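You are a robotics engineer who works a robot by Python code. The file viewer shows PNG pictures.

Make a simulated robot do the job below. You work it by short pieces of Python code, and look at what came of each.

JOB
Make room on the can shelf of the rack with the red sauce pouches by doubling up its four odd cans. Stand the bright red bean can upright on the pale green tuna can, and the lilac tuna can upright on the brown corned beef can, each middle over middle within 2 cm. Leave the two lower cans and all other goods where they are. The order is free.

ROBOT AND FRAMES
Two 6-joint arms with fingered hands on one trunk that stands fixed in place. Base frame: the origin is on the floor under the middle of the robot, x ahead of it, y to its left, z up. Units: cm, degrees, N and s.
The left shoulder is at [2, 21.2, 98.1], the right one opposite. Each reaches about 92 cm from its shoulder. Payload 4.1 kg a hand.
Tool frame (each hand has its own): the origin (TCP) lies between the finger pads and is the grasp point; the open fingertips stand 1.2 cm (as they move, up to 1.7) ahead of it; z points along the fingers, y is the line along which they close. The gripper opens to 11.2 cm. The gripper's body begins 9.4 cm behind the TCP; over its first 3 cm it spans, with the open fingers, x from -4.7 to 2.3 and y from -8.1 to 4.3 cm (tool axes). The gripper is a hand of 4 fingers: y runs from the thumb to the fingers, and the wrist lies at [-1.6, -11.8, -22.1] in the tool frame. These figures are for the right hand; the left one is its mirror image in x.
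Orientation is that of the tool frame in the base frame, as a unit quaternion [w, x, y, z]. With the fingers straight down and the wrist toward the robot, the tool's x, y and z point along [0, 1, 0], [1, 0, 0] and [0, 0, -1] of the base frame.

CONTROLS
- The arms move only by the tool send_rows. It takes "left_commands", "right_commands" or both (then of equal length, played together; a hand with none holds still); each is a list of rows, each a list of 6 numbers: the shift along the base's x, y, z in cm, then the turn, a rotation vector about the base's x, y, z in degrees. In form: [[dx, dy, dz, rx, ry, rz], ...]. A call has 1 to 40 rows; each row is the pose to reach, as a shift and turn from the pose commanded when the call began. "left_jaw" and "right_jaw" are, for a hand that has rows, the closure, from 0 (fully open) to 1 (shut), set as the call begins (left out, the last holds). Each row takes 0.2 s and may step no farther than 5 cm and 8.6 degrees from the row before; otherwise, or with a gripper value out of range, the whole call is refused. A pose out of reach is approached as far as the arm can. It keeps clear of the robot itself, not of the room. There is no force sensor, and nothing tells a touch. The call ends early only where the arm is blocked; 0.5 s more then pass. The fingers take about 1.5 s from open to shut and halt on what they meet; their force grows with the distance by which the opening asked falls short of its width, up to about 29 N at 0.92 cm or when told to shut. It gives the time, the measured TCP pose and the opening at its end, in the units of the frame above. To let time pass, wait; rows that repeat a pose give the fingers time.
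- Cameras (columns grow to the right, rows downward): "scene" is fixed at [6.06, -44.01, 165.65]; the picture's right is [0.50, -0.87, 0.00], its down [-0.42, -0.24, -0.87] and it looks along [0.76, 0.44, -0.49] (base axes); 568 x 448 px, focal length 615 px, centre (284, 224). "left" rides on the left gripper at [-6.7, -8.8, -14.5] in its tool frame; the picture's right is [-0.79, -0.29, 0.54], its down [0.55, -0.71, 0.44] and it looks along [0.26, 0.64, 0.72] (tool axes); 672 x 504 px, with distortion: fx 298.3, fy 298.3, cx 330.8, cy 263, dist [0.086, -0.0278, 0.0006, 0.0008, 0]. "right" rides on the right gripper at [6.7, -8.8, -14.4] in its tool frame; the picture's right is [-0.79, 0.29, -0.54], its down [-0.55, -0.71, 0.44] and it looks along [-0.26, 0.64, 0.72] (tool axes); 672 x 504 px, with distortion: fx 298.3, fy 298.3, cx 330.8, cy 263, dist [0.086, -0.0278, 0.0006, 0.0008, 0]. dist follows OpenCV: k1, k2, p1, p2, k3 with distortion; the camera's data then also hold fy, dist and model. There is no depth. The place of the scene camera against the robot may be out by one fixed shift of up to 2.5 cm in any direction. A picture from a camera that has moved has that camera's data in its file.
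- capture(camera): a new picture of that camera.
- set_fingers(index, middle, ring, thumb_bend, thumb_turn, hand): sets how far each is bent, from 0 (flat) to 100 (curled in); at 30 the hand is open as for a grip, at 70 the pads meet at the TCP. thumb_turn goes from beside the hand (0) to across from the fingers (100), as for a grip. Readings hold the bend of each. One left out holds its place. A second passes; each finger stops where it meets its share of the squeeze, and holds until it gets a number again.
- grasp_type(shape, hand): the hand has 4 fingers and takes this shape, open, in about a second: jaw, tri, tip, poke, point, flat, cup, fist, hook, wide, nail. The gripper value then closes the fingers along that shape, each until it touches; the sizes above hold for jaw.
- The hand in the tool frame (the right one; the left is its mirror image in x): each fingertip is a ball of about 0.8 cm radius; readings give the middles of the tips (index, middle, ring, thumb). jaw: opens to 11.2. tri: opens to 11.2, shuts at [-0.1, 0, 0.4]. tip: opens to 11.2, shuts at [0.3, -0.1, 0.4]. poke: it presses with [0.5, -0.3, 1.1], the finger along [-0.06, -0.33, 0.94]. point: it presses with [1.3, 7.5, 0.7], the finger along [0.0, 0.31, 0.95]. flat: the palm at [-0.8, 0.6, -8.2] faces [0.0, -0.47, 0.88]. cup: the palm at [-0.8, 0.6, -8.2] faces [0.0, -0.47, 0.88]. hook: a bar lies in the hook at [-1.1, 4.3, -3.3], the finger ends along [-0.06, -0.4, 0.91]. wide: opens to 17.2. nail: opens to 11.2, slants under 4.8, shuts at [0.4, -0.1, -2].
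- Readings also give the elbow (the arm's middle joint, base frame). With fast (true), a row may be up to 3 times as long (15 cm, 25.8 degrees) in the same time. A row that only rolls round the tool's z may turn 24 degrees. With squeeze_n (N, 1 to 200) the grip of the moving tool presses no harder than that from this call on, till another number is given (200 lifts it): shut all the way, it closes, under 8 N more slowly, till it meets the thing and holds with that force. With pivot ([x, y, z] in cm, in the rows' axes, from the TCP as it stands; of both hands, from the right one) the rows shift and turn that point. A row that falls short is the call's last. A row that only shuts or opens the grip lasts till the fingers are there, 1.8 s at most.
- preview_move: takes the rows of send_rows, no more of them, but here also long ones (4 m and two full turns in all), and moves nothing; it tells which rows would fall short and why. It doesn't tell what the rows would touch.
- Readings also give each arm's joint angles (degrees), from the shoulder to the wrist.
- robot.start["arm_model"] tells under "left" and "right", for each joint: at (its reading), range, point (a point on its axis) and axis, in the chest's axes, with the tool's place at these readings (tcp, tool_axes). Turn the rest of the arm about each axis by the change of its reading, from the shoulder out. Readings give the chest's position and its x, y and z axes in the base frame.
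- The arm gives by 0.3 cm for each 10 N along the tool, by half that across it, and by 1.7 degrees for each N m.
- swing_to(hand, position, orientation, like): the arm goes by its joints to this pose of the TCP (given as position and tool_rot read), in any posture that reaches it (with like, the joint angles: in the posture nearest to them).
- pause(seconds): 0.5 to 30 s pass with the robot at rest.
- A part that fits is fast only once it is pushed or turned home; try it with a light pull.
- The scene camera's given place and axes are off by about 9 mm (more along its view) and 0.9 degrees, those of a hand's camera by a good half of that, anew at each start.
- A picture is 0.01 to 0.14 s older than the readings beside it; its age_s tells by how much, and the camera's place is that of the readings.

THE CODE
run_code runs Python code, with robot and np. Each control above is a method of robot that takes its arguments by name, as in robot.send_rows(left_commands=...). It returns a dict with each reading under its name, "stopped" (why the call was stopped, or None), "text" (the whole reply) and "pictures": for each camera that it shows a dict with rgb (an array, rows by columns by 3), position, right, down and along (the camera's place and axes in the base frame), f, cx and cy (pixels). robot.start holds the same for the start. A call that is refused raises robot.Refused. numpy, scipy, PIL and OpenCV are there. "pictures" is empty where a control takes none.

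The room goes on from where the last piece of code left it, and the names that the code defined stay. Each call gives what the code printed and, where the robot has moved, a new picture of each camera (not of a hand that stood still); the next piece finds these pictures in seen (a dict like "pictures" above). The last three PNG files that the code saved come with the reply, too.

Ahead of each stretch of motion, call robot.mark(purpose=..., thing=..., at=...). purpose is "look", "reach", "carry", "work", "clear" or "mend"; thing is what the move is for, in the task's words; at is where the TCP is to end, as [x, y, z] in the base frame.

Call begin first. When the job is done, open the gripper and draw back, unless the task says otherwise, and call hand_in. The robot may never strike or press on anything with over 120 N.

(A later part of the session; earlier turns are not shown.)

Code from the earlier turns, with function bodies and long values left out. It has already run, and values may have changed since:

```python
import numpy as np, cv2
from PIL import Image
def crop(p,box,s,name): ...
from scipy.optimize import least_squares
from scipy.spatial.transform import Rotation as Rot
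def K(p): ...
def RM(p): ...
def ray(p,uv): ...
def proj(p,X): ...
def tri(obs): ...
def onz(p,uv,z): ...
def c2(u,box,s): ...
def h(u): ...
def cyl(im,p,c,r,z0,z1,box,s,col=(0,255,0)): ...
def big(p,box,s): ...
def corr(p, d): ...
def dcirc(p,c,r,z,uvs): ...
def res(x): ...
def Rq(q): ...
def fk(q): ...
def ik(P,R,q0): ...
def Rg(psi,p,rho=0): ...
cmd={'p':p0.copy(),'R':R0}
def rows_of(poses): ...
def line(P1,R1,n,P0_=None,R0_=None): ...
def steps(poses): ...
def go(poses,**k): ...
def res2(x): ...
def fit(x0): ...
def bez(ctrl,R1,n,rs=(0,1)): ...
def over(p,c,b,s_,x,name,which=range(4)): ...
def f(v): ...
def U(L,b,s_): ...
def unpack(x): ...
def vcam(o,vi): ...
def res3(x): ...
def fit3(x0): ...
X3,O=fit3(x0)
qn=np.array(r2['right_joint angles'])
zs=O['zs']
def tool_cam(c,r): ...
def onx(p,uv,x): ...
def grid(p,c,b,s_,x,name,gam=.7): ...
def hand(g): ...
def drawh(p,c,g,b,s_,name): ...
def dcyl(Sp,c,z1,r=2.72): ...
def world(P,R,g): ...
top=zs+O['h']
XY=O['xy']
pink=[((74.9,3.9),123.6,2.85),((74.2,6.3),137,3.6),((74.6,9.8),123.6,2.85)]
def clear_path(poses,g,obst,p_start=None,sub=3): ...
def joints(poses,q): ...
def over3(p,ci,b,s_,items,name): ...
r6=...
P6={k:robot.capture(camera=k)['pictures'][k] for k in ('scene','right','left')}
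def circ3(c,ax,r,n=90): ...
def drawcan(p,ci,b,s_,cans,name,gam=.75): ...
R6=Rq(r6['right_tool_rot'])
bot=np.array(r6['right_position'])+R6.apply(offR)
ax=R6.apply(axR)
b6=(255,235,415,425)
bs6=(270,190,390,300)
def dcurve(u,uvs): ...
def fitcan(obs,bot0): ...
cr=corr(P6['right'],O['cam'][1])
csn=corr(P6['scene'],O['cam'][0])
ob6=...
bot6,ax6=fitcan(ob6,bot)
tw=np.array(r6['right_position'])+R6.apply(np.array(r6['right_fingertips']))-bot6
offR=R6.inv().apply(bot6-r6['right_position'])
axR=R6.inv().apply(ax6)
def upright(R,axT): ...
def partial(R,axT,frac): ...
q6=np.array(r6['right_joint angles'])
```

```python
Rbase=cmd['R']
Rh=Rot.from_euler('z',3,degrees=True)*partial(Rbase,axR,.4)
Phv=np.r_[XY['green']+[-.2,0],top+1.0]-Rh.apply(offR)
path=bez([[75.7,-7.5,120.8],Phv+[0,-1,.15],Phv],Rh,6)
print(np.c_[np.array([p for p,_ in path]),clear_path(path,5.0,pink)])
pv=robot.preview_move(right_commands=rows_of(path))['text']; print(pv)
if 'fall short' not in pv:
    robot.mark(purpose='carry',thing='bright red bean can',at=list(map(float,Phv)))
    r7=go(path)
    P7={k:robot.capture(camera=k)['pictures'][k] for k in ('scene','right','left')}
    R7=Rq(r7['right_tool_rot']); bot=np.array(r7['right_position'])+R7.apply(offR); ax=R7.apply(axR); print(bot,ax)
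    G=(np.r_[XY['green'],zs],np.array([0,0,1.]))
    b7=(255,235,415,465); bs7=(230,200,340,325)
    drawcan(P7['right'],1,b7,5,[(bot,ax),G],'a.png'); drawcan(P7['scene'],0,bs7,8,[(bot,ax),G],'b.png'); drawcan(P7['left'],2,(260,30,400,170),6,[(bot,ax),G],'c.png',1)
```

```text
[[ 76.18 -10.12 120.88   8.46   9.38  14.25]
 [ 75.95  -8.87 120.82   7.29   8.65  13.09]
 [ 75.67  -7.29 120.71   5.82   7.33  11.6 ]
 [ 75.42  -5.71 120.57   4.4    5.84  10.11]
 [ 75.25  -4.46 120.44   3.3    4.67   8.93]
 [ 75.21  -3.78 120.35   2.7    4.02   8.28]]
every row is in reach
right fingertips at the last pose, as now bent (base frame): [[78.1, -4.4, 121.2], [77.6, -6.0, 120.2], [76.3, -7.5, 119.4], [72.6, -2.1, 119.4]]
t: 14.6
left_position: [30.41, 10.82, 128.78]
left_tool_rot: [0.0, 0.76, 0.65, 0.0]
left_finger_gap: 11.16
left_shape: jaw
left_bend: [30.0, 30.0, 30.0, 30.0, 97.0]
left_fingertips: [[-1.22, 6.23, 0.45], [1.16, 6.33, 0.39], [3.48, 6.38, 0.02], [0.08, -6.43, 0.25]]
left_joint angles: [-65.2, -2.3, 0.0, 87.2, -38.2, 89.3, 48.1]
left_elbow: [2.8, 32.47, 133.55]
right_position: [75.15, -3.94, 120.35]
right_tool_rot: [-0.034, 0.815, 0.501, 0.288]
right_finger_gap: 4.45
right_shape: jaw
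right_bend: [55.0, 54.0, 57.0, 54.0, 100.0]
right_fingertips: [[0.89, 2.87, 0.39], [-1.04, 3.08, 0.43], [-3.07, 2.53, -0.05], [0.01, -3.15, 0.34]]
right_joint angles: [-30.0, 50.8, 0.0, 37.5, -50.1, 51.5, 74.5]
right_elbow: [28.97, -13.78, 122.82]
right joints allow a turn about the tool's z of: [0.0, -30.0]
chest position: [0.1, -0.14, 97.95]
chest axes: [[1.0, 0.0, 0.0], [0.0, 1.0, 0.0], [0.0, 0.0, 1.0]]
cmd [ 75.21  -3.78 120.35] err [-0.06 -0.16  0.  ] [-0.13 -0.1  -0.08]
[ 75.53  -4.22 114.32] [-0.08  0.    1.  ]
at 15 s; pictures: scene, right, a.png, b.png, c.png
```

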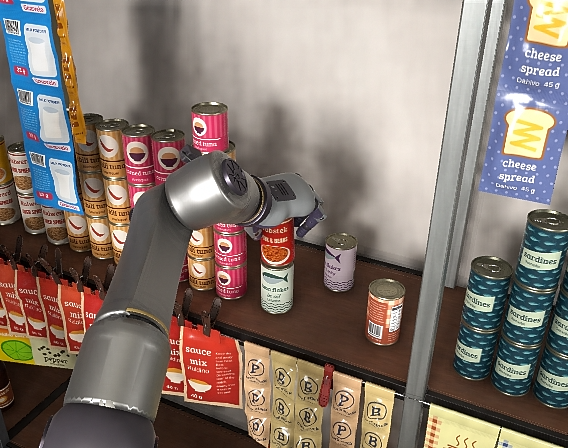

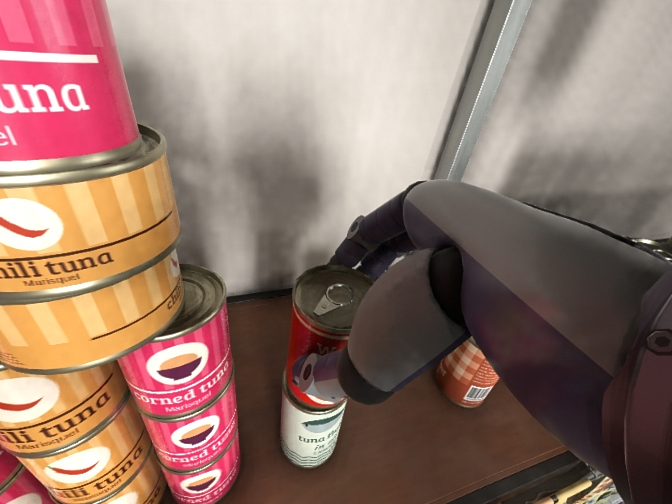

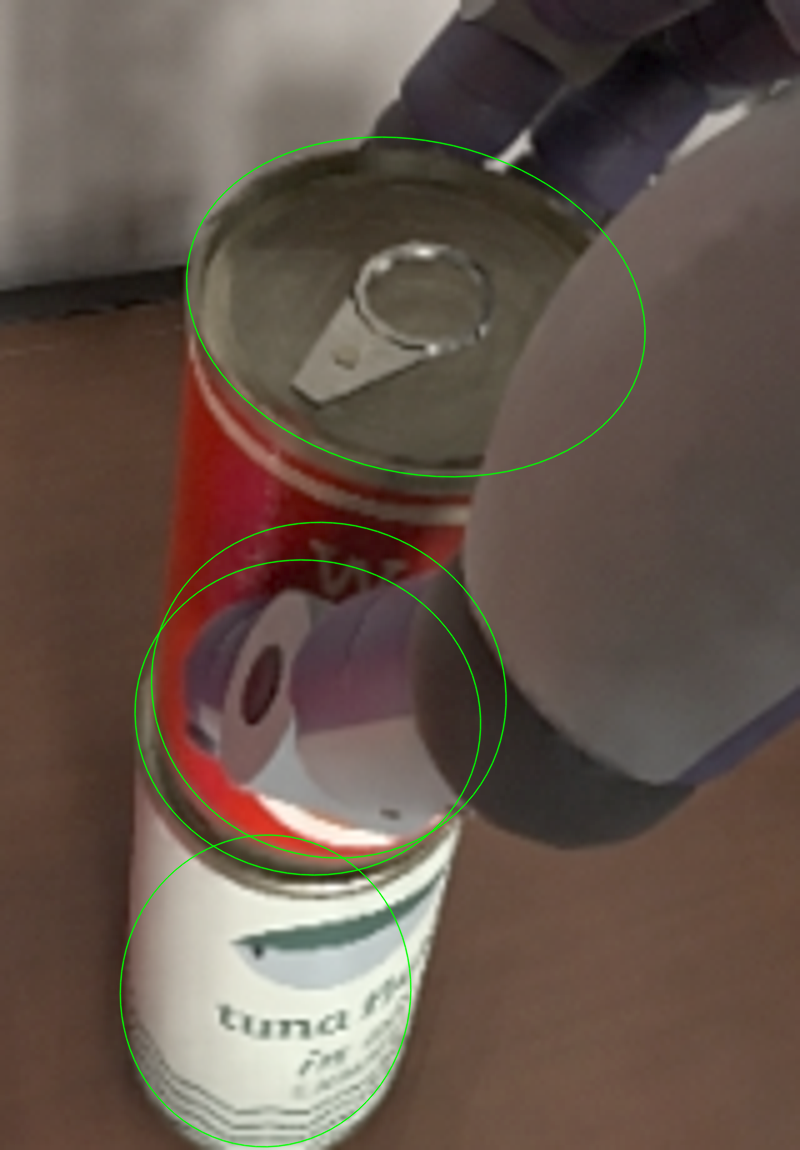

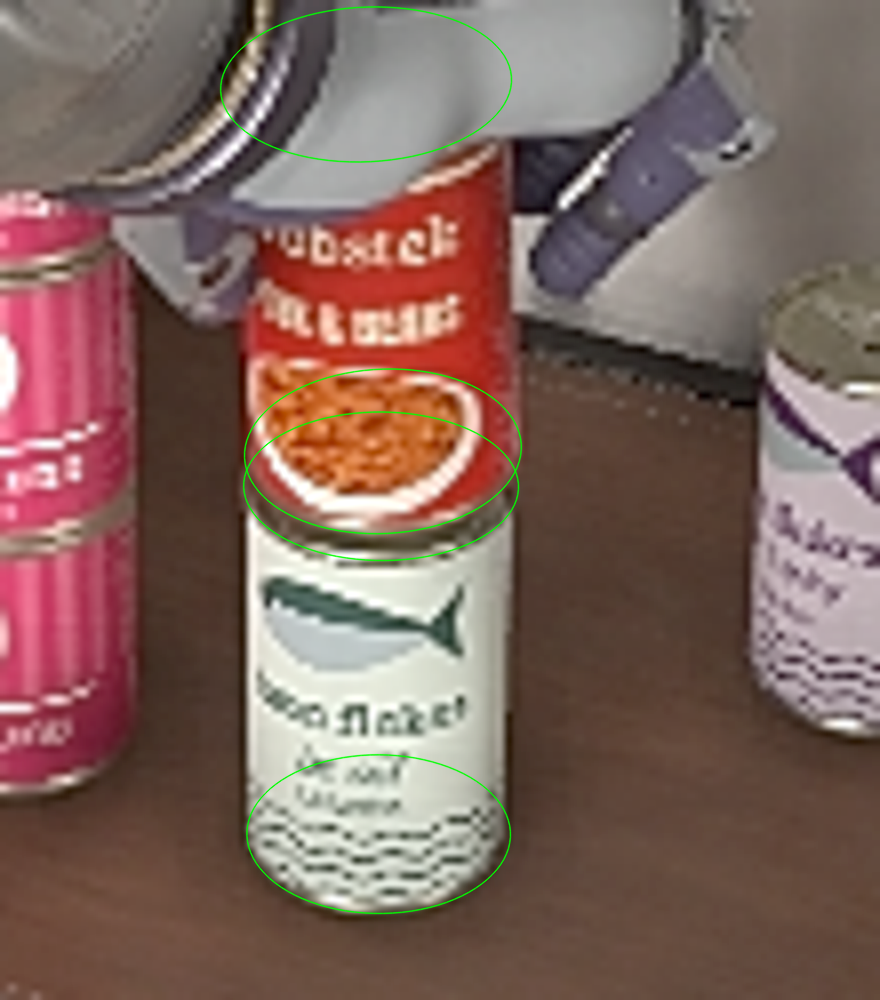

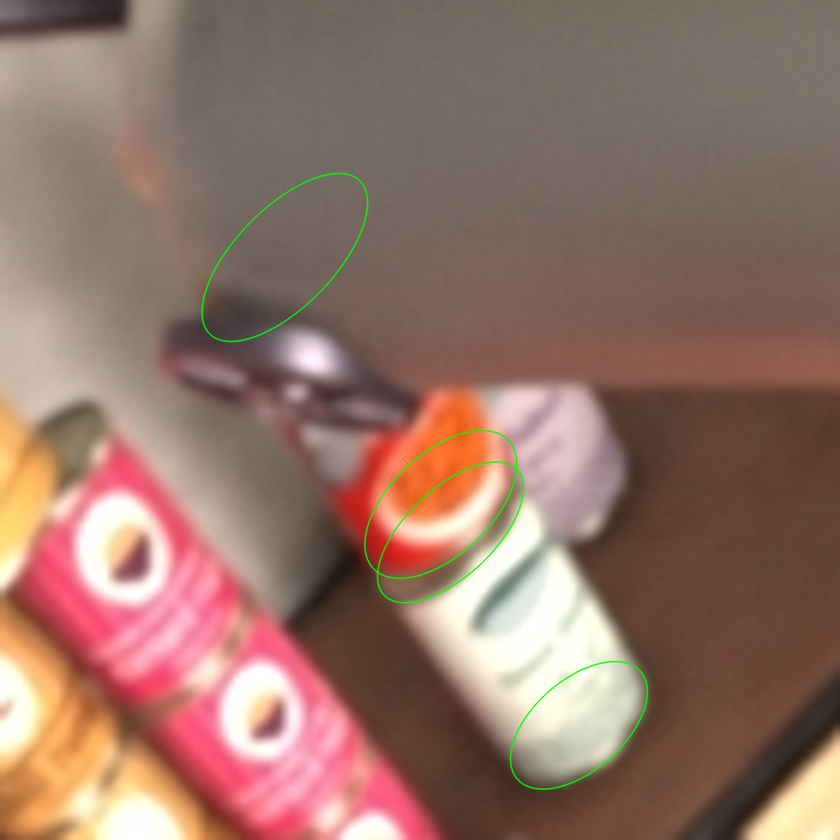

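```python
Rp=Rot.from_euler('z',3,degrees=True)*partial(Rbase,axR,.5)
Pp=np.r_[XY['green']+[-.12,0.03],top+0.02]-Rp.apply(offR)
path=line(Pp,Rp,4)
pv=robot.preview_move(right_commands=rows_of(path))['text']; print(pv)
if 'fall short' not in pv:
    robot.mark(purpose='carry',thing='bright red bean can',at=list(map(float,Pp)))
    r8=go(path)
    P8={k:robot.capture(camera=k)['pictures'][k] for k in ('scene','right','left')}
    R8=Rq(r8['right_tool_rot']); bot=np.array(r8['right_position'])+R8.apply(offR); ax=R8.apply(axR); print(bot,ax,top)
    drawcan(P8['right'],1,b7,5,[(bot,ax),G],'a.png'); drawcan(P8['scene'],0,bs7,8,[(bot,ax),G],'b.png'); crop(P8['scene'],bs7,8,'c.png')
```

```text
every row is in reach
right fingertips at the last pose, as now bent (base frame): [[78.2, -4.3, 120.1], [77.7, -6.0, 119.2], [76.5, -7.5, 118.4], [72.8, -2.1, 118.4]]
t: 15.7
left_position: [30.41, 10.83, 128.79]
left_tool_rot: [0.0, 0.76, 0.65, 0.0]
left_finger_gap: 11.16
left_shape: jaw
left_bend: [30.0, 30.0, 30.0, 30.0, 97.0]
left_fingertips: [[-1.22, 6.23, 0.45], [1.16, 6.33, 0.39], [3.48, 6.38, 0.02], [0.08, -6.43, 0.25]]
left_joint angles: [-65.1, -2.3, 0.0, 87.2, -38.2, 89.3, 48.1]
left_elbow: [2.8, 32.47, 133.55]
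right_position: [75.19, -3.88, 119.68]
right_tool_rot: [-0.038, 0.818, 0.5, 0.282]
right_finger_gap: 4.49
right_shape: jaw
right_bend: [54.0, 53.0, 57.0, 55.0, 100.0]
right_fingertips: [[0.91, 3.06, 0.45], [-1.04, 3.08, 0.43], [-3.07, 2.53, -0.05], [0.11, -3.18, 0.33]]
right_joint angles: [-29.9, 51.5, 0.0, 36.6, -49.0, 52.2, 73.6]
right_elbow: [28.8, -13.43, 122.49]
right joints allow a turn about the tool's z of: [0.0, -30.0]
chest position: [0.1, -0.14, 97.95]
chest axes: [[1.0, 0.0, 0.0], [0.0, 1.0, 0.0], [0.0, 0.0, 1.0]]
cmd [ 75.37  -3.74 119.37] err [-0.18 -0.14  0.31] [-0.06  0.   -0.19]
[ 75.48  -4.16 113.65] [-0.07 -0.    1.  ] 113.31739720073429
at 16 s; pictures: scene, right, a.png, b.png, c.png
```

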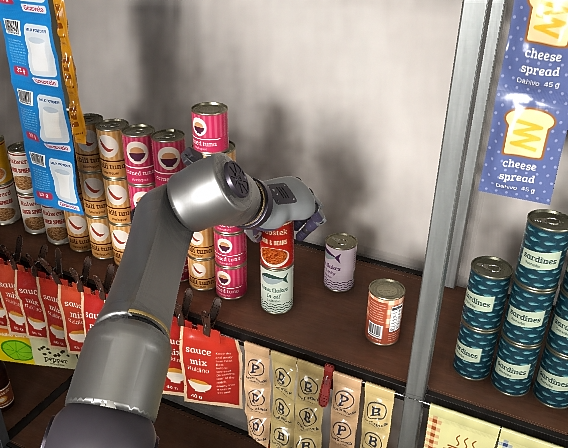

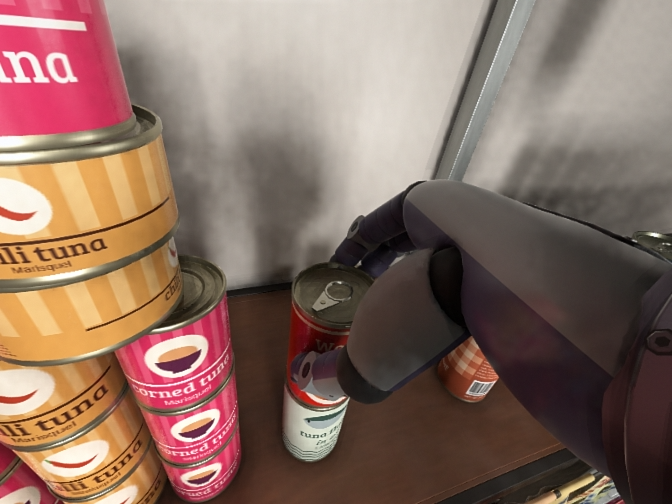

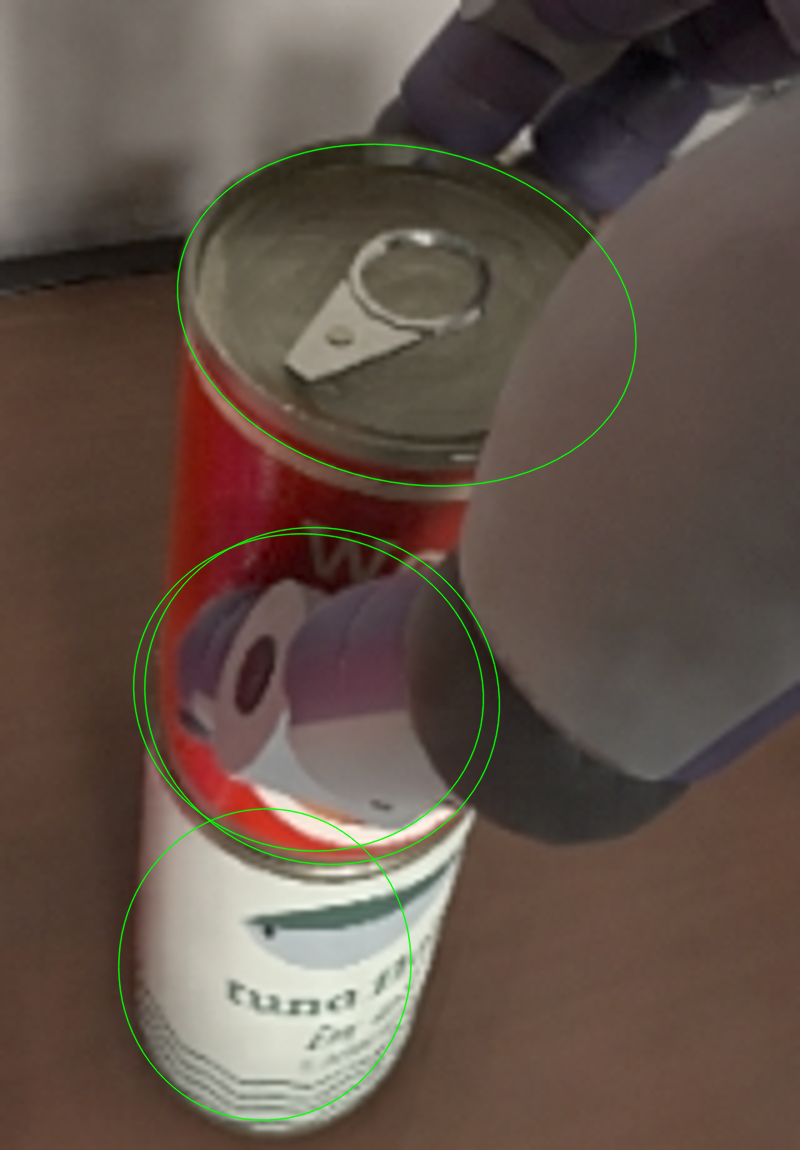

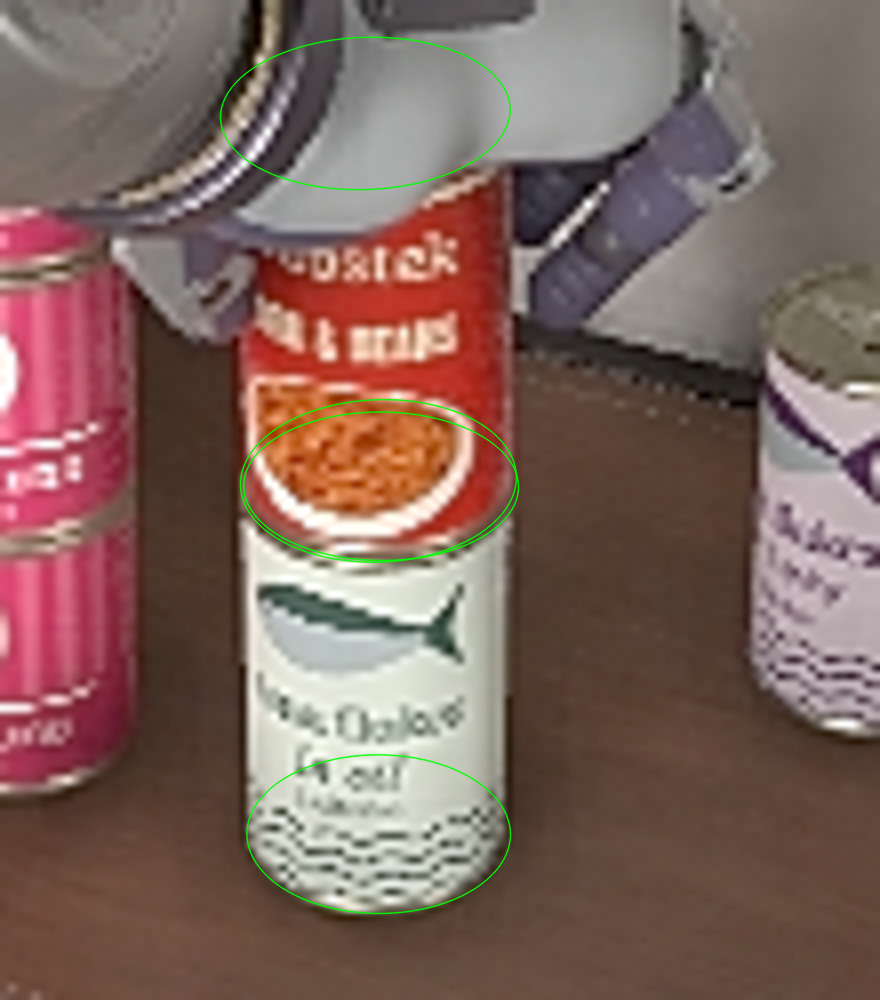

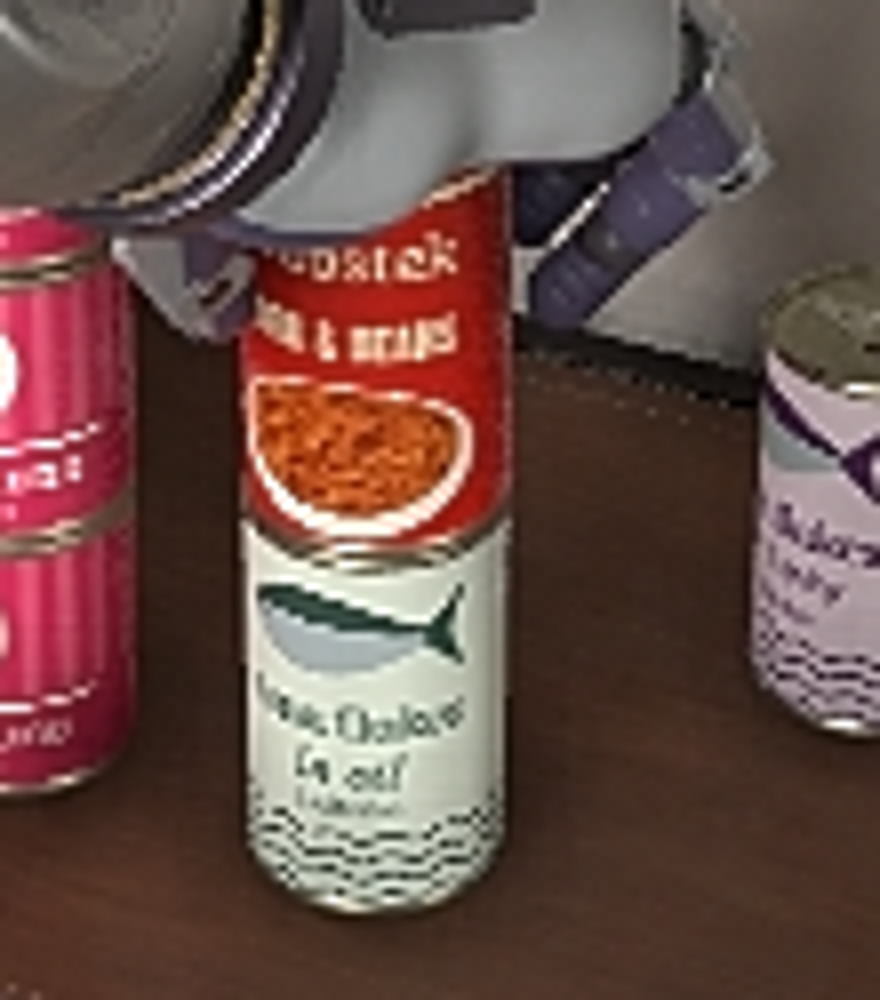

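```python
robot.mark(purpose='clear',thing='bright red bean can',at=list(map(float,Pp)))
r9=go([(Pp,Rp)],right_jaw=0.29)
P9={k:robot.capture(camera=k)['pictures'][k] for k in ('scene','right','left')}
T=(np.r_[XY['green'],top],np.array([0,0,1.]))
drawcan(P9['right'],1,b7,5,[T,G],'a.png'); drawcan(P9['scene'],0,bs7,8,[T,G],'b.png')
```

```text
t: 17.1
left_position: [30.41, 10.82, 128.78]
left_tool_rot: [0.0, 0.76, 0.65, 0.0]
left_finger_gap: 11.16
left_shape: jaw
left_bend: [30.0, 30.0, 30.0, 30.0, 97.0]
left_fingertips: [[-1.22, 6.23, 0.45], [1.16, 6.33, 0.39], [3.48, 6.38, 0.02], [0.08, -6.43, 0.25]]
left_joint angles: [-65.1, -2.3, 0.0, 87.2, -38.2, 89.3, 48.1]
left_elbow: [2.8, 32.47, 133.55]
right_position: [75.24, -3.86, 119.39]
right_tool_rot: [-0.038, 0.818, 0.501, 0.281]
right_finger_gap: 7.92
right_shape: jaw
right_bend: [41.0, 42.0, 42.0, 42.0, 99.0]
right_fingertips: [[1.02, 4.68, 0.51], [-1.08, 4.8, 0.39], [-3.28, 4.76, 0.18], [0.02, -4.75, 0.36]]
right_joint angles: [-29.8, 51.6, 0.0, 36.9, -49.2, 52.0, 73.9]
right_elbow: [29.45, -13.6, 122.6]
right joints allow a turn about the tool's z of: [0.0, -30.0]
chest position: [0.1, -0.14, 97.95]
chest axes: [[1.0, 0.0, 0.0], [0.0, 1.0, 0.0], [0.0, 0.0, 1.0]]
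cmd [ 75.37  -3.74 119.37] err [-0.13 -0.12  0.02] [-0.15  0.09 -0.09]
at 17 s; pictures: scene, right, a.png, b.png
```

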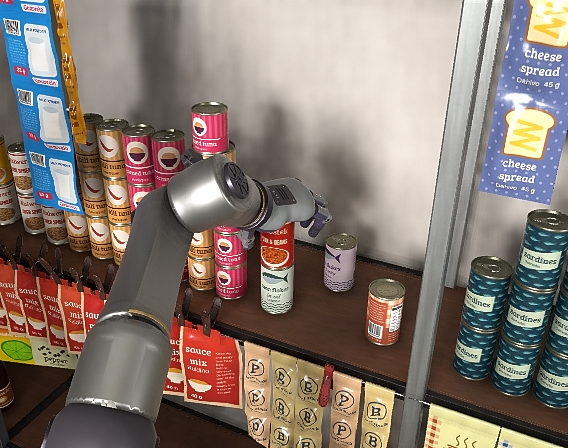

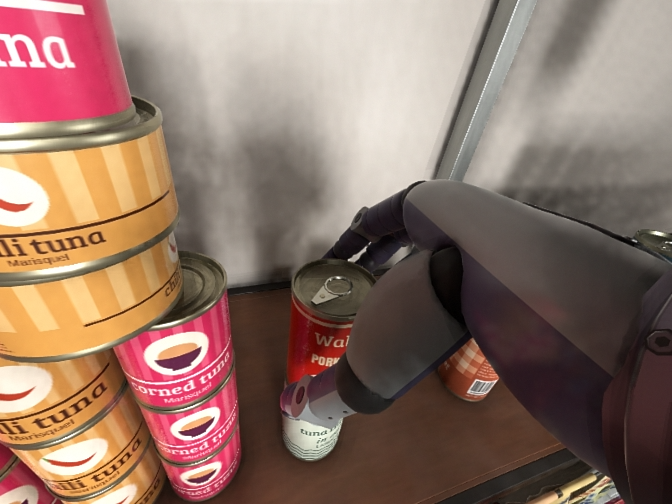

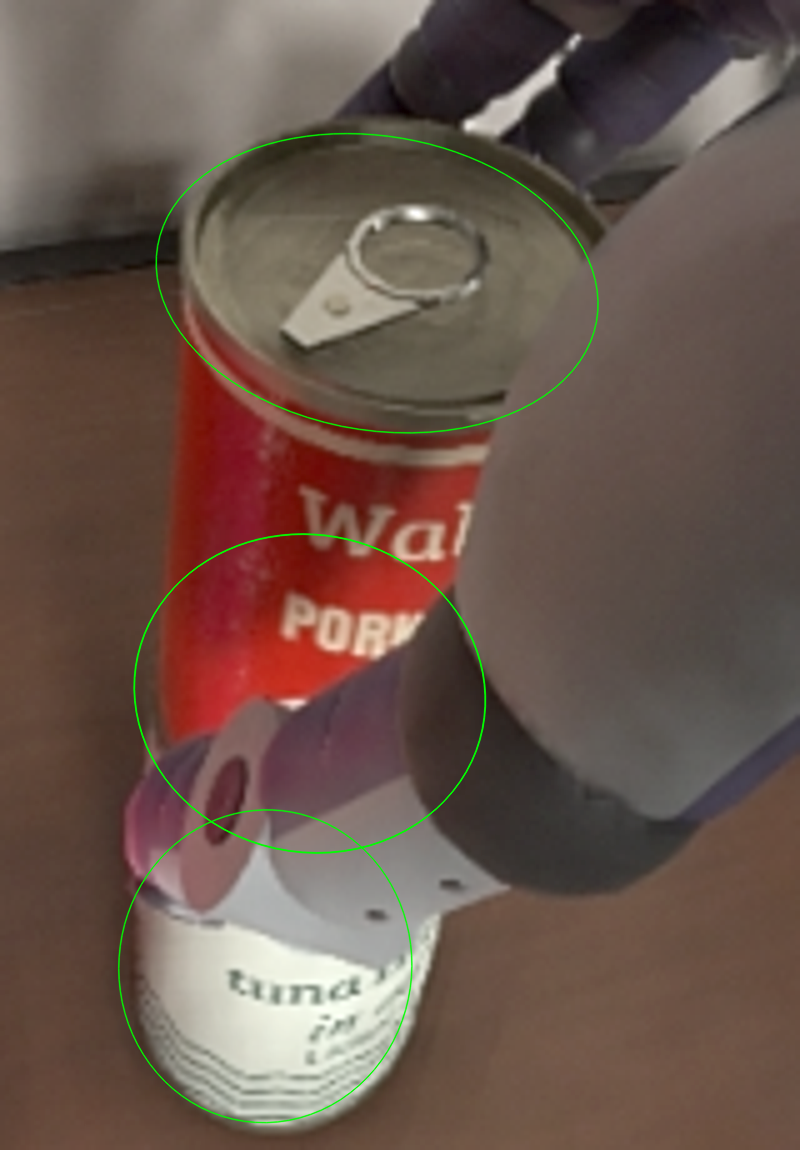

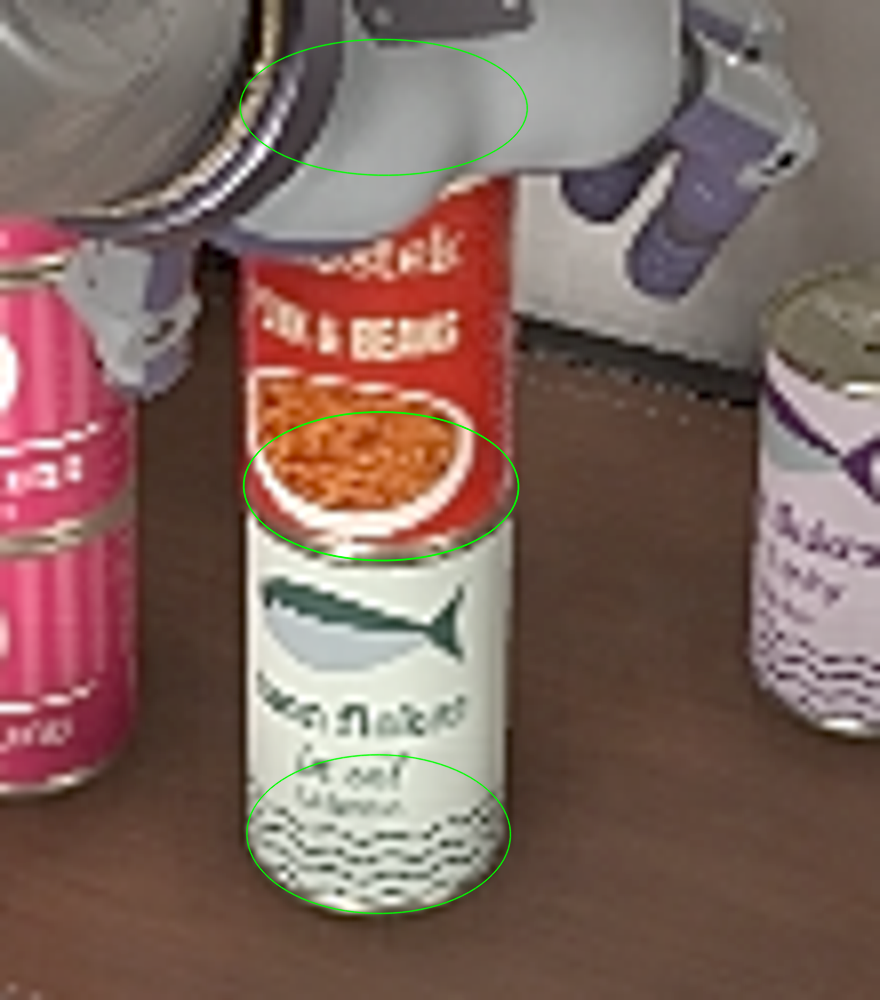

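```python
redxy=XY['green']+[-.25,-.2]; top2=top+O['h']
q9=np.array(r9['right_joint angles']); out=[]
for psi in range(30,50,2):
  for p_ in (26,29,32,35):
    for rho in (0,3,6):
      R=Rg(psi,p_,rho); tips=R.apply([[.95,3.5,.45],[-1.1,3.5,.45],[-3.2,3.5,.05],[0,-3.5,.35]])
      a=np.radians(psi); fd=np.array([np.cos(a),np.sin(a),0]); ld=np.array([-np.sin(a),np.cos(a),0])
      z=top-1.4-tips[:,2].max(); P=np.r_[XY['lilac'],z]+.1*fd; W=world(P,R,7.4)
      d=[min(dcyl(W,XY['green'],top),dcyl(W,redxy,top2)),dcyl(W,XY['brown'],top)]
      if min(d)>0.8:
        q,e=ik(P,R,qn); q2,e2=ik(P+[-1,-.5,3],R,qn)
        if e<.05 and q[6]<168 and q[3]>36: out.append((round(min(d),2),psi,p_,rho,round(z-zs,1),np.round(d,1),np.round(q[[3,4,5,6]]),round(q2[3]),np.round(tips[:,2]+z-zs,1),np.round(tips@fd+.1,1)))
for o in sorted(out,key=lambda a:-a[0])[:20]: print(*o)
R=Rg(36,30,0); P=np.r_[XY['lilac'],zs+6.5]; H=hand(7.4); W=world(P,R,7.4)
for c,z1 in ((redxy,top2),(XY['brown'],top)):
    d=np.array([dcyl(W[i:i+1],c,z1) for i in range(len(W))]); i=np.argsort(d)[:6]; print(np.c_[H[i],d[i]])
```

```text
1.06 36 29 0 6.5 [1.1 1.1] [ 47. -77.  28. 137.] 46 [7.1 5.3 3.6 6.3] [ 1.  -0.  -1.4  0.4]
1.05 36 26 0 6.4 [1.1 1.1] [ 54. -91.  24. 152.] 53 [7.1 5.2 3.5 6.3] [ 0.9  0.  -1.3  0.4]
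0.97 38 29 0 6.5 [1.3 1. ] [ 47. -75.  26. 133.] 45 [7.1 5.3 3.6 6.3] [ 1.  -0.  -1.4  0.4]
0.91 38 26 0 6.4 [1.4 0.9] [ 54. -90.  22. 150.] 53 [7.1 5.2 3.5 6.3] [ 0.9  0.  -1.3  0.4]
0.9 40 32 3 6.3 [0.9 1. ] [ 45. -71.  26. 124.] 42 [7.1 5.3 3.8 6. ] [ 1.  -0.1 -1.6  0.4]
0.88 38 26 3 6.2 [0.9 0.9] [  57. -101.   21.  159.] 57 [7.1 5.2 3.5 5.9] [ 0.9  0.  -1.3  0.4]
0.87 40 29 3 6.3 [1.  0.9] [ 52. -86.  22. 141.] 51 [7.1 5.3 3.6 5.9] [ 1.  -0.  -1.4  0.4]
0.83 40 26 6 6.1 [0.9 0.8] [  58. -112.   19.  166.] 59 [7.1 5.2 3.5 5.5] [ 0.9  0.  -1.3  0.4]
0.83 42 32 3 6.3 [1.2 0.8] [ 44. -66.  25. 119.] 41 [7.1 5.3 3.8 6. ] [ 1.  -0.1 -1.6  0.4]
0.82 40 29 0 6.5 [1.6 0.8] [ 47. -71.  24. 129.] 44 [7.1 5.3 3.6 6.3] [ 1.  -0.  -1.4  0.4]
0.82 46 35 6 6.2 [1.  0.8] [ 38. -57.  26. 104.] 34 [7.1 5.4 3.9 5.6] [ 1.  -0.2 -1.7  0.4]
[[  5.92  -8.75 -14.58   1.78   1.15]
 [  6.7   -8.8  -14.4    1.9    1.15]
 [  5.13  -8.7  -14.77   1.67   1.36]
 [  4.35  -8.65 -14.95   1.55   1.76]
 [  0.    -5.    -5.8    1.35   2.07]
 [  0.    -4.7   -6.55   1.44   2.27]]
[[ -3.3    1.67  -9.     1.67   1.05]
 [ -3.3    1.03  -9.4    1.68   1.06]
 [ -3.3    2.3   -8.6    1.65   1.13]
 [ -3.3    0.4   -9.8    1.7    1.17]
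 [ -3.3   -0.23 -10.2    1.72   1.38]
 [ -3.3   -0.87 -10.6    1.73   1.68]]
at 17 s; pictures: none, as the robot has not moved
```

```python
from scipy.optimize import minimize
from math import comb
from functools import lru_cache
_hand=hand
@lru_cache(None)
def hand(g):
    H=_hand(g)[:-7]
    a=np.array([6.9,-9.3,-15.0,1.9]); b=np.array([1.5,-8.5,-15.5,.9])
    return np.vstack([H,a]+[np.r_[a[:3]*(1-k)+b[:3]*k,.9] for k in np.linspace(.25,1,4)])
def Rl_(): return Rg(35.5,30,0)
RL=Rl_(); a=np.radians(35.5); fd=np.array([np.cos(a),np.sin(a),0])
PL=np.r_[XY['lilac'],zs+6.5]+.1*fd
obs2=[(XY['green'],top),(redxy,top2),(XY['brown'],top),(XY['lilac'],top)]+pink[:2]+[((68,-30),200,2.3)]
print([round(dcyl(world(PL,RL,7.7),*o),2) for o in obs2])
def curve(ctrl,u):
    m=len(ctrl)-1; return sum(comb(m,i)*(u**i*(1-u)**(m-i))[:,None]*c for i,c in enumerate(ctrl))
def mk(x,A,B,u):
    (P0_,R0_),(P1_,R1_)=A,B; rv=np.degrees((R1_*R0_.inv()).as_rotvec())
    C=curve([np.r_[P0_,0,0,0]]+list(x.reshape(-1,6)*[1,1,1,4,4,4])+[np.r_[P1_,rv]],u)
    return C,[(c[:3],Rot.from_rotvec(np.radians(c[3:]))*R0_) for c in C]
sh=np.array([2,-21.2,98.1])
def cost(x,A,B,g,obs,want):
    u=np.linspace(0,1,26); C,ps=mk(x,A,B,u); c=0
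    D=np.diff(C*[1,1,1,.2,.2,.2],axis=0); c+=.3*np.linalg.norm(D,axis=1).sum()+3*(np.diff(D,axis=0)**2).sum()
    for P,R in ps[1:-1]:
        W=world(P,R,g); d=np.array([dcyl(W,*o) for o in obs]); c+=(np.maximum(want-d,0)**3).sum()*1.0
        c+=3*max(np.linalg.norm(P+R.apply([-1.6,-11.8,-22.1])-sh)-64.8,0)**2
    return c
def resample(x,A,B,n):
    u=np.linspace(0,1,400); C,_=mk(x,A,B,u); L=np.r_[0,np.cumsum(np.linalg.norm(np.diff(C*[1,1,1,.25,.25,.25],axis=0),axis=1))]; L/=L[-1]
    t=np.arange(1,n+1)/n; s=0.35*t+0.65*(1-np.cos(np.pi*t))/2
    return mk(x,A,B,np.interp(s,L,u))[1]
A=(cmd['p'],cmd['R']); print(np.linalg.norm(A[0]+A[1].apply([-1.6,-11.8,-22.1])-sh),np.linalg.norm(PL+RL.apply([-1.6,-11.8,-22.1])-sh))
PLh=PL-3.6*fd+[0,0,2.9]; B=(PLh,RL); print(PLh,[round(dcyl(world(PLh,RL,7.7),*o),2) for o in obs2])
rv=np.degrees((RL*A[1].inv()).as_rotvec())/4
x0=np.r_[[71.5,-10,121.5],rv*.05,[70,-15,122],rv*.4,[77,-16,118],rv*.9]
s=minimize(cost,x0,args=(A,B,7.7,obs2,np.array([2.2,2.2,2.5,1.5,2.5,3,3])),method='L-BFGS-B',options=dict(maxiter=60))
pathC=resample(s.x,A,B,15); print(steps(pathC))
print(np.c_[np.array([p for p,_ in pathC]),clear_path(pathC,7.7,obs2)]); print(joints(pathC,q9))
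print(robot.preview_move(right_commands=rows_of(pathC+[(PL,RL)]))['text'])
```

```text
[np.float64(2.15), np.float64(1.53), np.float64(1.16), np.float64(1.16), np.float64(7.33), np.float64(8.82), np.float64(10.81)]
66.33884626276071 66.19142702510233
[ 83.57 -12.12 114.24] [np.float64(2.49), np.float64(1.87), np.float64(0.44), np.float64(2.33), np.float64(9.37), np.float64(11.12), np.float64(8.68)]
(np.float64(1.9741335986143578), np.float64(5.1490381423522615))
[[ 75.19  -4.38 119.32   4.34   0.71  10.29   6.86   2.78   3.88  15.33]
 [ 74.94  -5.32 119.25   4.24   0.88   9.46   6.86   3.54   4.66  14.23]
 [ 74.65  -6.53 119.15   4.22   1.18   8.39   6.91   4.59   5.75  12.81]
 [ 74.36  -8.   119.02   4.26   1.41   7.12   7.05   5.91   7.11  11.09]
 [ 74.2   -9.69 118.86   4.5    2.02   5.74   7.15   7.43   8.68   9.15]
 [ 74.56 -11.49 118.73   4.91   2.82   4.45   7.32   9.01  10.33   7.18]
 [ 76.17 -12.55 118.77   5.03   3.08   4.07   7.03  10.16  11.58   6.32]
 [ 78.12 -12.79 118.76   4.52   2.39   4.13   6.35  10.3   11.93   6.38]
 [ 79.91 -12.83 118.43   4.1    2.11   4.42   5.61  10.14  11.85   6.38]
 [ 81.27 -12.77 117.75   3.73   2.09   4.49   4.78  10.05  11.8    6.5 ]
 [ 82.19 -12.66 116.89   3.41   2.07   3.81   3.94   9.97  11.72   6.84]
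 [ 82.79 -12.51 116.03   3.18   1.97   2.69   3.24   9.81  11.54   7.3 ]
 [ 83.17 -12.35 115.27   2.93   1.91   1.71   2.77   9.62  11.37   7.76]
 [ 83.42 -12.22 114.66   2.68   1.88   0.93   2.52   9.47  11.22   8.17]
 [ 83.57 -12.12 114.24   2.49   1.87   0.44   2.33   9.37  11.12   8.51]]
[[ 42.82 -50.38  48.66  76.36   0.  ]
 [ 49.46 -51.52  44.52  78.85   0.  ]
 [ 55.83 -52.52  39.93  81.05   0.  ]
 [ 61.68 -53.32  34.97  82.87   0.  ]
 [ 66.59 -53.84  29.8   84.3    0.  ]
 [ 69.26 -54.08  25.13  85.46   0.  ]
 [ 66.24 -54.16  24.17  86.42   0.  ]
 [ 60.38 -54.46  25.88  87.96   0.  ]
 [ 55.53 -56.31  27.36  92.42   0.  ]
 [ 53.7  -60.52  27.72 100.81   0.  ]
 [ 54.3  -66.15  27.48 111.32   0.  ]
 [ 55.74 -71.66  27.32 121.56   0.  ]
 [ 57.13 -76.14  27.4  130.13   0.  ]
 [ 58.2  -79.37  27.62 136.58   0.  ]
 [ 58.89 -81.42  27.85 140.87   0.  ]]
every row is in reach
right fingertips at the last pose, as now bent (base frame): [[89.9, -13.3, 112.0], [89.0, -14.0, 110.2], [88.0, -14.8, 108.4], [83.9, -6.0, 111.2]]
at 17 s; pictures: scene
```

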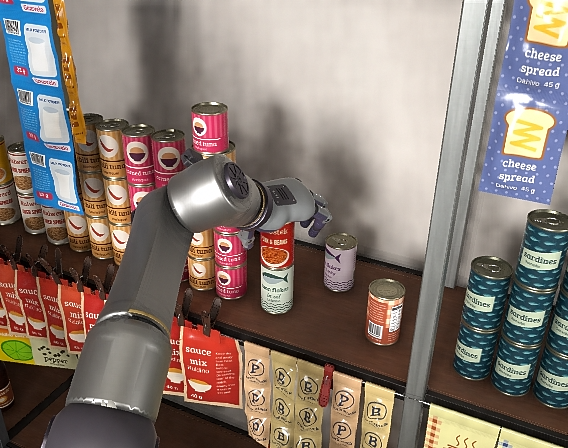

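```python
PLh=PL+[-2.0,-1.0,4.2]; B=(PLh,RL)
for off in ([-2,-1,4.2],[-1.5,-1,4],[-1.5,-1.5,4],[-1,-.7,3.5],[-2,-1.5,4.5]):
    P=PL+off; print(off,np.array([dcyl(world(P,RL,7.7),*o) for o in obs2[:4]]),ik(P,RL,qn)[0][3])
PLh=PL+[-1.7,-1.3,4.2]; B=(PLh,RL)
x0=np.r_[[72,-9,121],rv*.05,[70,-17,121],rv*.4,[80,-15,119],rv*.9]
s=minimize(cost,x0,args=(A,B,7.7,obs2,np.array([3,3.2,3,1.8,2.5,3,3])),method='L-BFGS-B',options=dict(maxiter=80))
pathC=resample(s.x,A,B,14); print(steps(pathC))
print(np.c_[np.array([p for p,_ in pathC]),clear_path(pathC,7.7,obs2)]); print(joints(pathC,q9)[:,0])
print(robot.preview_move(right_commands=rows_of(pathC+[(PL,RL)]))['text'])
W=world(*A,7.85); d=np.array([dcyl(W[i:i+1],redxy,top2) for i in range(len(W))]); i=np.argsort(d)[:6]; print(np.c_[hand(7.85)[i],d[i]])
```

```text
[-2, -1, 4.2] [3.21 1.66 2.18 1.63] 47.24143097761116
[-1.5, -1, 4] [3.32 2.   2.04 1.64] 43.2717844167133
[-1.5, -1.5, 4] [3.56 2.37 1.91 1.91] 43.908363183781795
[-1, -0.7, 3.5] [3.17 2.03 1.8  1.36] 39.54794895059366
[-2, -1.5, 4.5] [3.65 2.03 2.37 2.21] 46.47387535291943
(np.float64(2.57075291449433), np.float64(5.378474120079684))
[[ 75.05  -4.63 119.34   4.4    0.71  10.05   6.89   2.86   3.96  15.08]
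 [ 74.59  -5.95 119.28   4.4    0.95   8.86   7.03   3.93   5.05  13.59]
 [ 74.03  -7.67 119.21   4.54   1.51   7.36   7.27   5.42   6.57  11.65]
 [ 73.41  -9.75 119.12   5.     2.34   5.72   7.62   7.31   8.48   9.32]
 [ 72.89 -12.14 119.01   5.93   3.75   4.2    8.33   9.5   10.71   6.68]
 [ 72.97 -14.7  118.84   7.2    5.44   3.33   9.09  11.81  13.08   3.93]
 [ 74.93 -15.94 118.64   7.71   6.36   3.13   9.41  13.43  14.81   2.85]
 [ 77.4  -15.85 118.41   6.52   5.26   2.92   8.46  13.14  14.76   3.  ]
 [ 79.73 -15.44 118.01   5.62   4.51   2.91   7.26  12.55  14.26   3.61]
 [ 81.67 -14.74 117.42   4.98   4.05   3.5    5.23  11.94  13.68   4.19]
 [ 83.03 -13.78 116.79   4.49   3.3    3.17   3.65  11.17  12.92   5.03]
 [ 83.91 -12.78 116.23   4.03   2.67   2.6    2.76  10.27  12.02   6.38]
 [ 84.47 -11.93 115.82   3.69   2.31   2.34   2.37   9.54  11.04   7.76]
 [ 84.8  -11.33 115.54   3.49   2.08   2.13   1.95   9.06  10.3    8.88]]
[42.26 48.43 54.34 59.73 64.53 68.97 72.68 74.05 72.05 68.08 63.27 57.39
 50.88 44.75]
every row is in reach
right fingertips at the last pose, as now bent (base frame): [[89.9, -13.3, 112.0], [89.0, -14.0, 110.2], [88.0, -14.8, 108.4], [83.9, -6.0, 111.2]]
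[[ 1.05  5.13 -1.03  0.9   0.74]
 [ 1.06  5.25 -1.72  0.93  0.81]
 [ 1.04  5.   -0.33  0.88  0.85]
 [-1.07  4.8   0.41  0.85  0.94]
 [ 1.02  4.88  0.36  0.85  0.98]
 [-1.08  5.07 -0.34  0.88  1.08]]
at 17 s; pictures: scene
```

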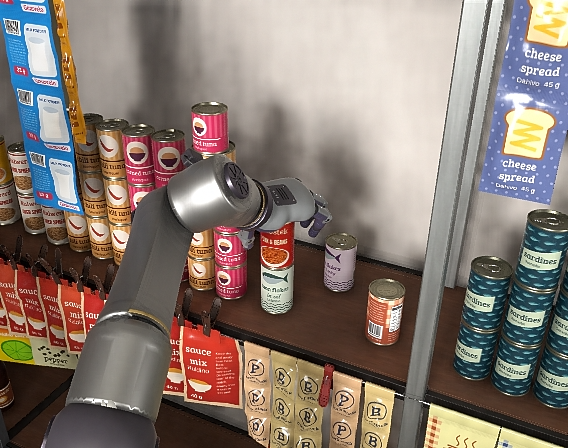

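```python
robot.mark(purpose='reach',thing='lilac tuna can',at=list(map(float,PLh)))
r10=go(pathC)
P10={k:robot.capture(camera=k)['pictures'][k] for k in ('scene','right','left')}
up=np.array([0,0,1.]); Lc=(np.r_[XY['lilac'],zs],up); Bc=(np.r_[XY['brown'],zs],up); T=(np.r_[redxy,top],up)
drawcan(P10['right'],1,(200,220,480,504),4,[Lc],'a.png'); drawcan(P10['scene'],0,(230,170,430,360),5,[T,G,Lc,Bc],'b.png')
```

```text
t: 20.6
left_position: [30.41, 10.82, 128.78]
left_tool_rot: [0.0, 0.76, 0.65, 0.0]
left_finger_gap: 11.16
left_shape: jaw
left_bend: [30.0, 30.0, 30.0, 30.0, 97.0]
left_fingertips: [[-1.22, 6.23, 0.45], [1.16, 6.33, 0.39], [3.48, 6.38, 0.02], [0.08, -6.43, 0.25]]
left_joint angles: [-65.2, -2.3, 0.0, 87.2, -38.2, 89.3, 48.1]
left_elbow: [2.8, 32.47, 133.55]
right_position: [84.77, -11.3, 115.54]
right_tool_rot: [-0.152, 0.825, 0.263, 0.476]
right_finger_gap: 7.92
right_shape: jaw
right_bend: [42.0, 42.0, 42.0, 42.0, 99.0]
right_fingertips: [[1.02, 4.68, 0.51], [-1.08, 4.8, 0.39], [-3.28, 4.76, 0.18], [0.02, -4.75, 0.36]]
right_joint angles: [-18.0, 55.6, 0.0, 43.8, -66.6, 32.3, 124.5]
right_elbow: [33.0, -18.14, 118.78]
right joints allow a turn about the tool's z of: [0.0, 0.0]
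chest position: [0.1, -0.14, 97.95]
chest axes: [[1.0, 0.0, 0.0], [0.0, 1.0, 0.0], [0.0, 0.0, 1.0]]
cmd [ 84.8  -11.33 115.54] err [-0.03  0.03 -0.  ] [ 0.01  0.03 -0.12]
at 21 s; pictures: scene, right, a.png, b.png
```

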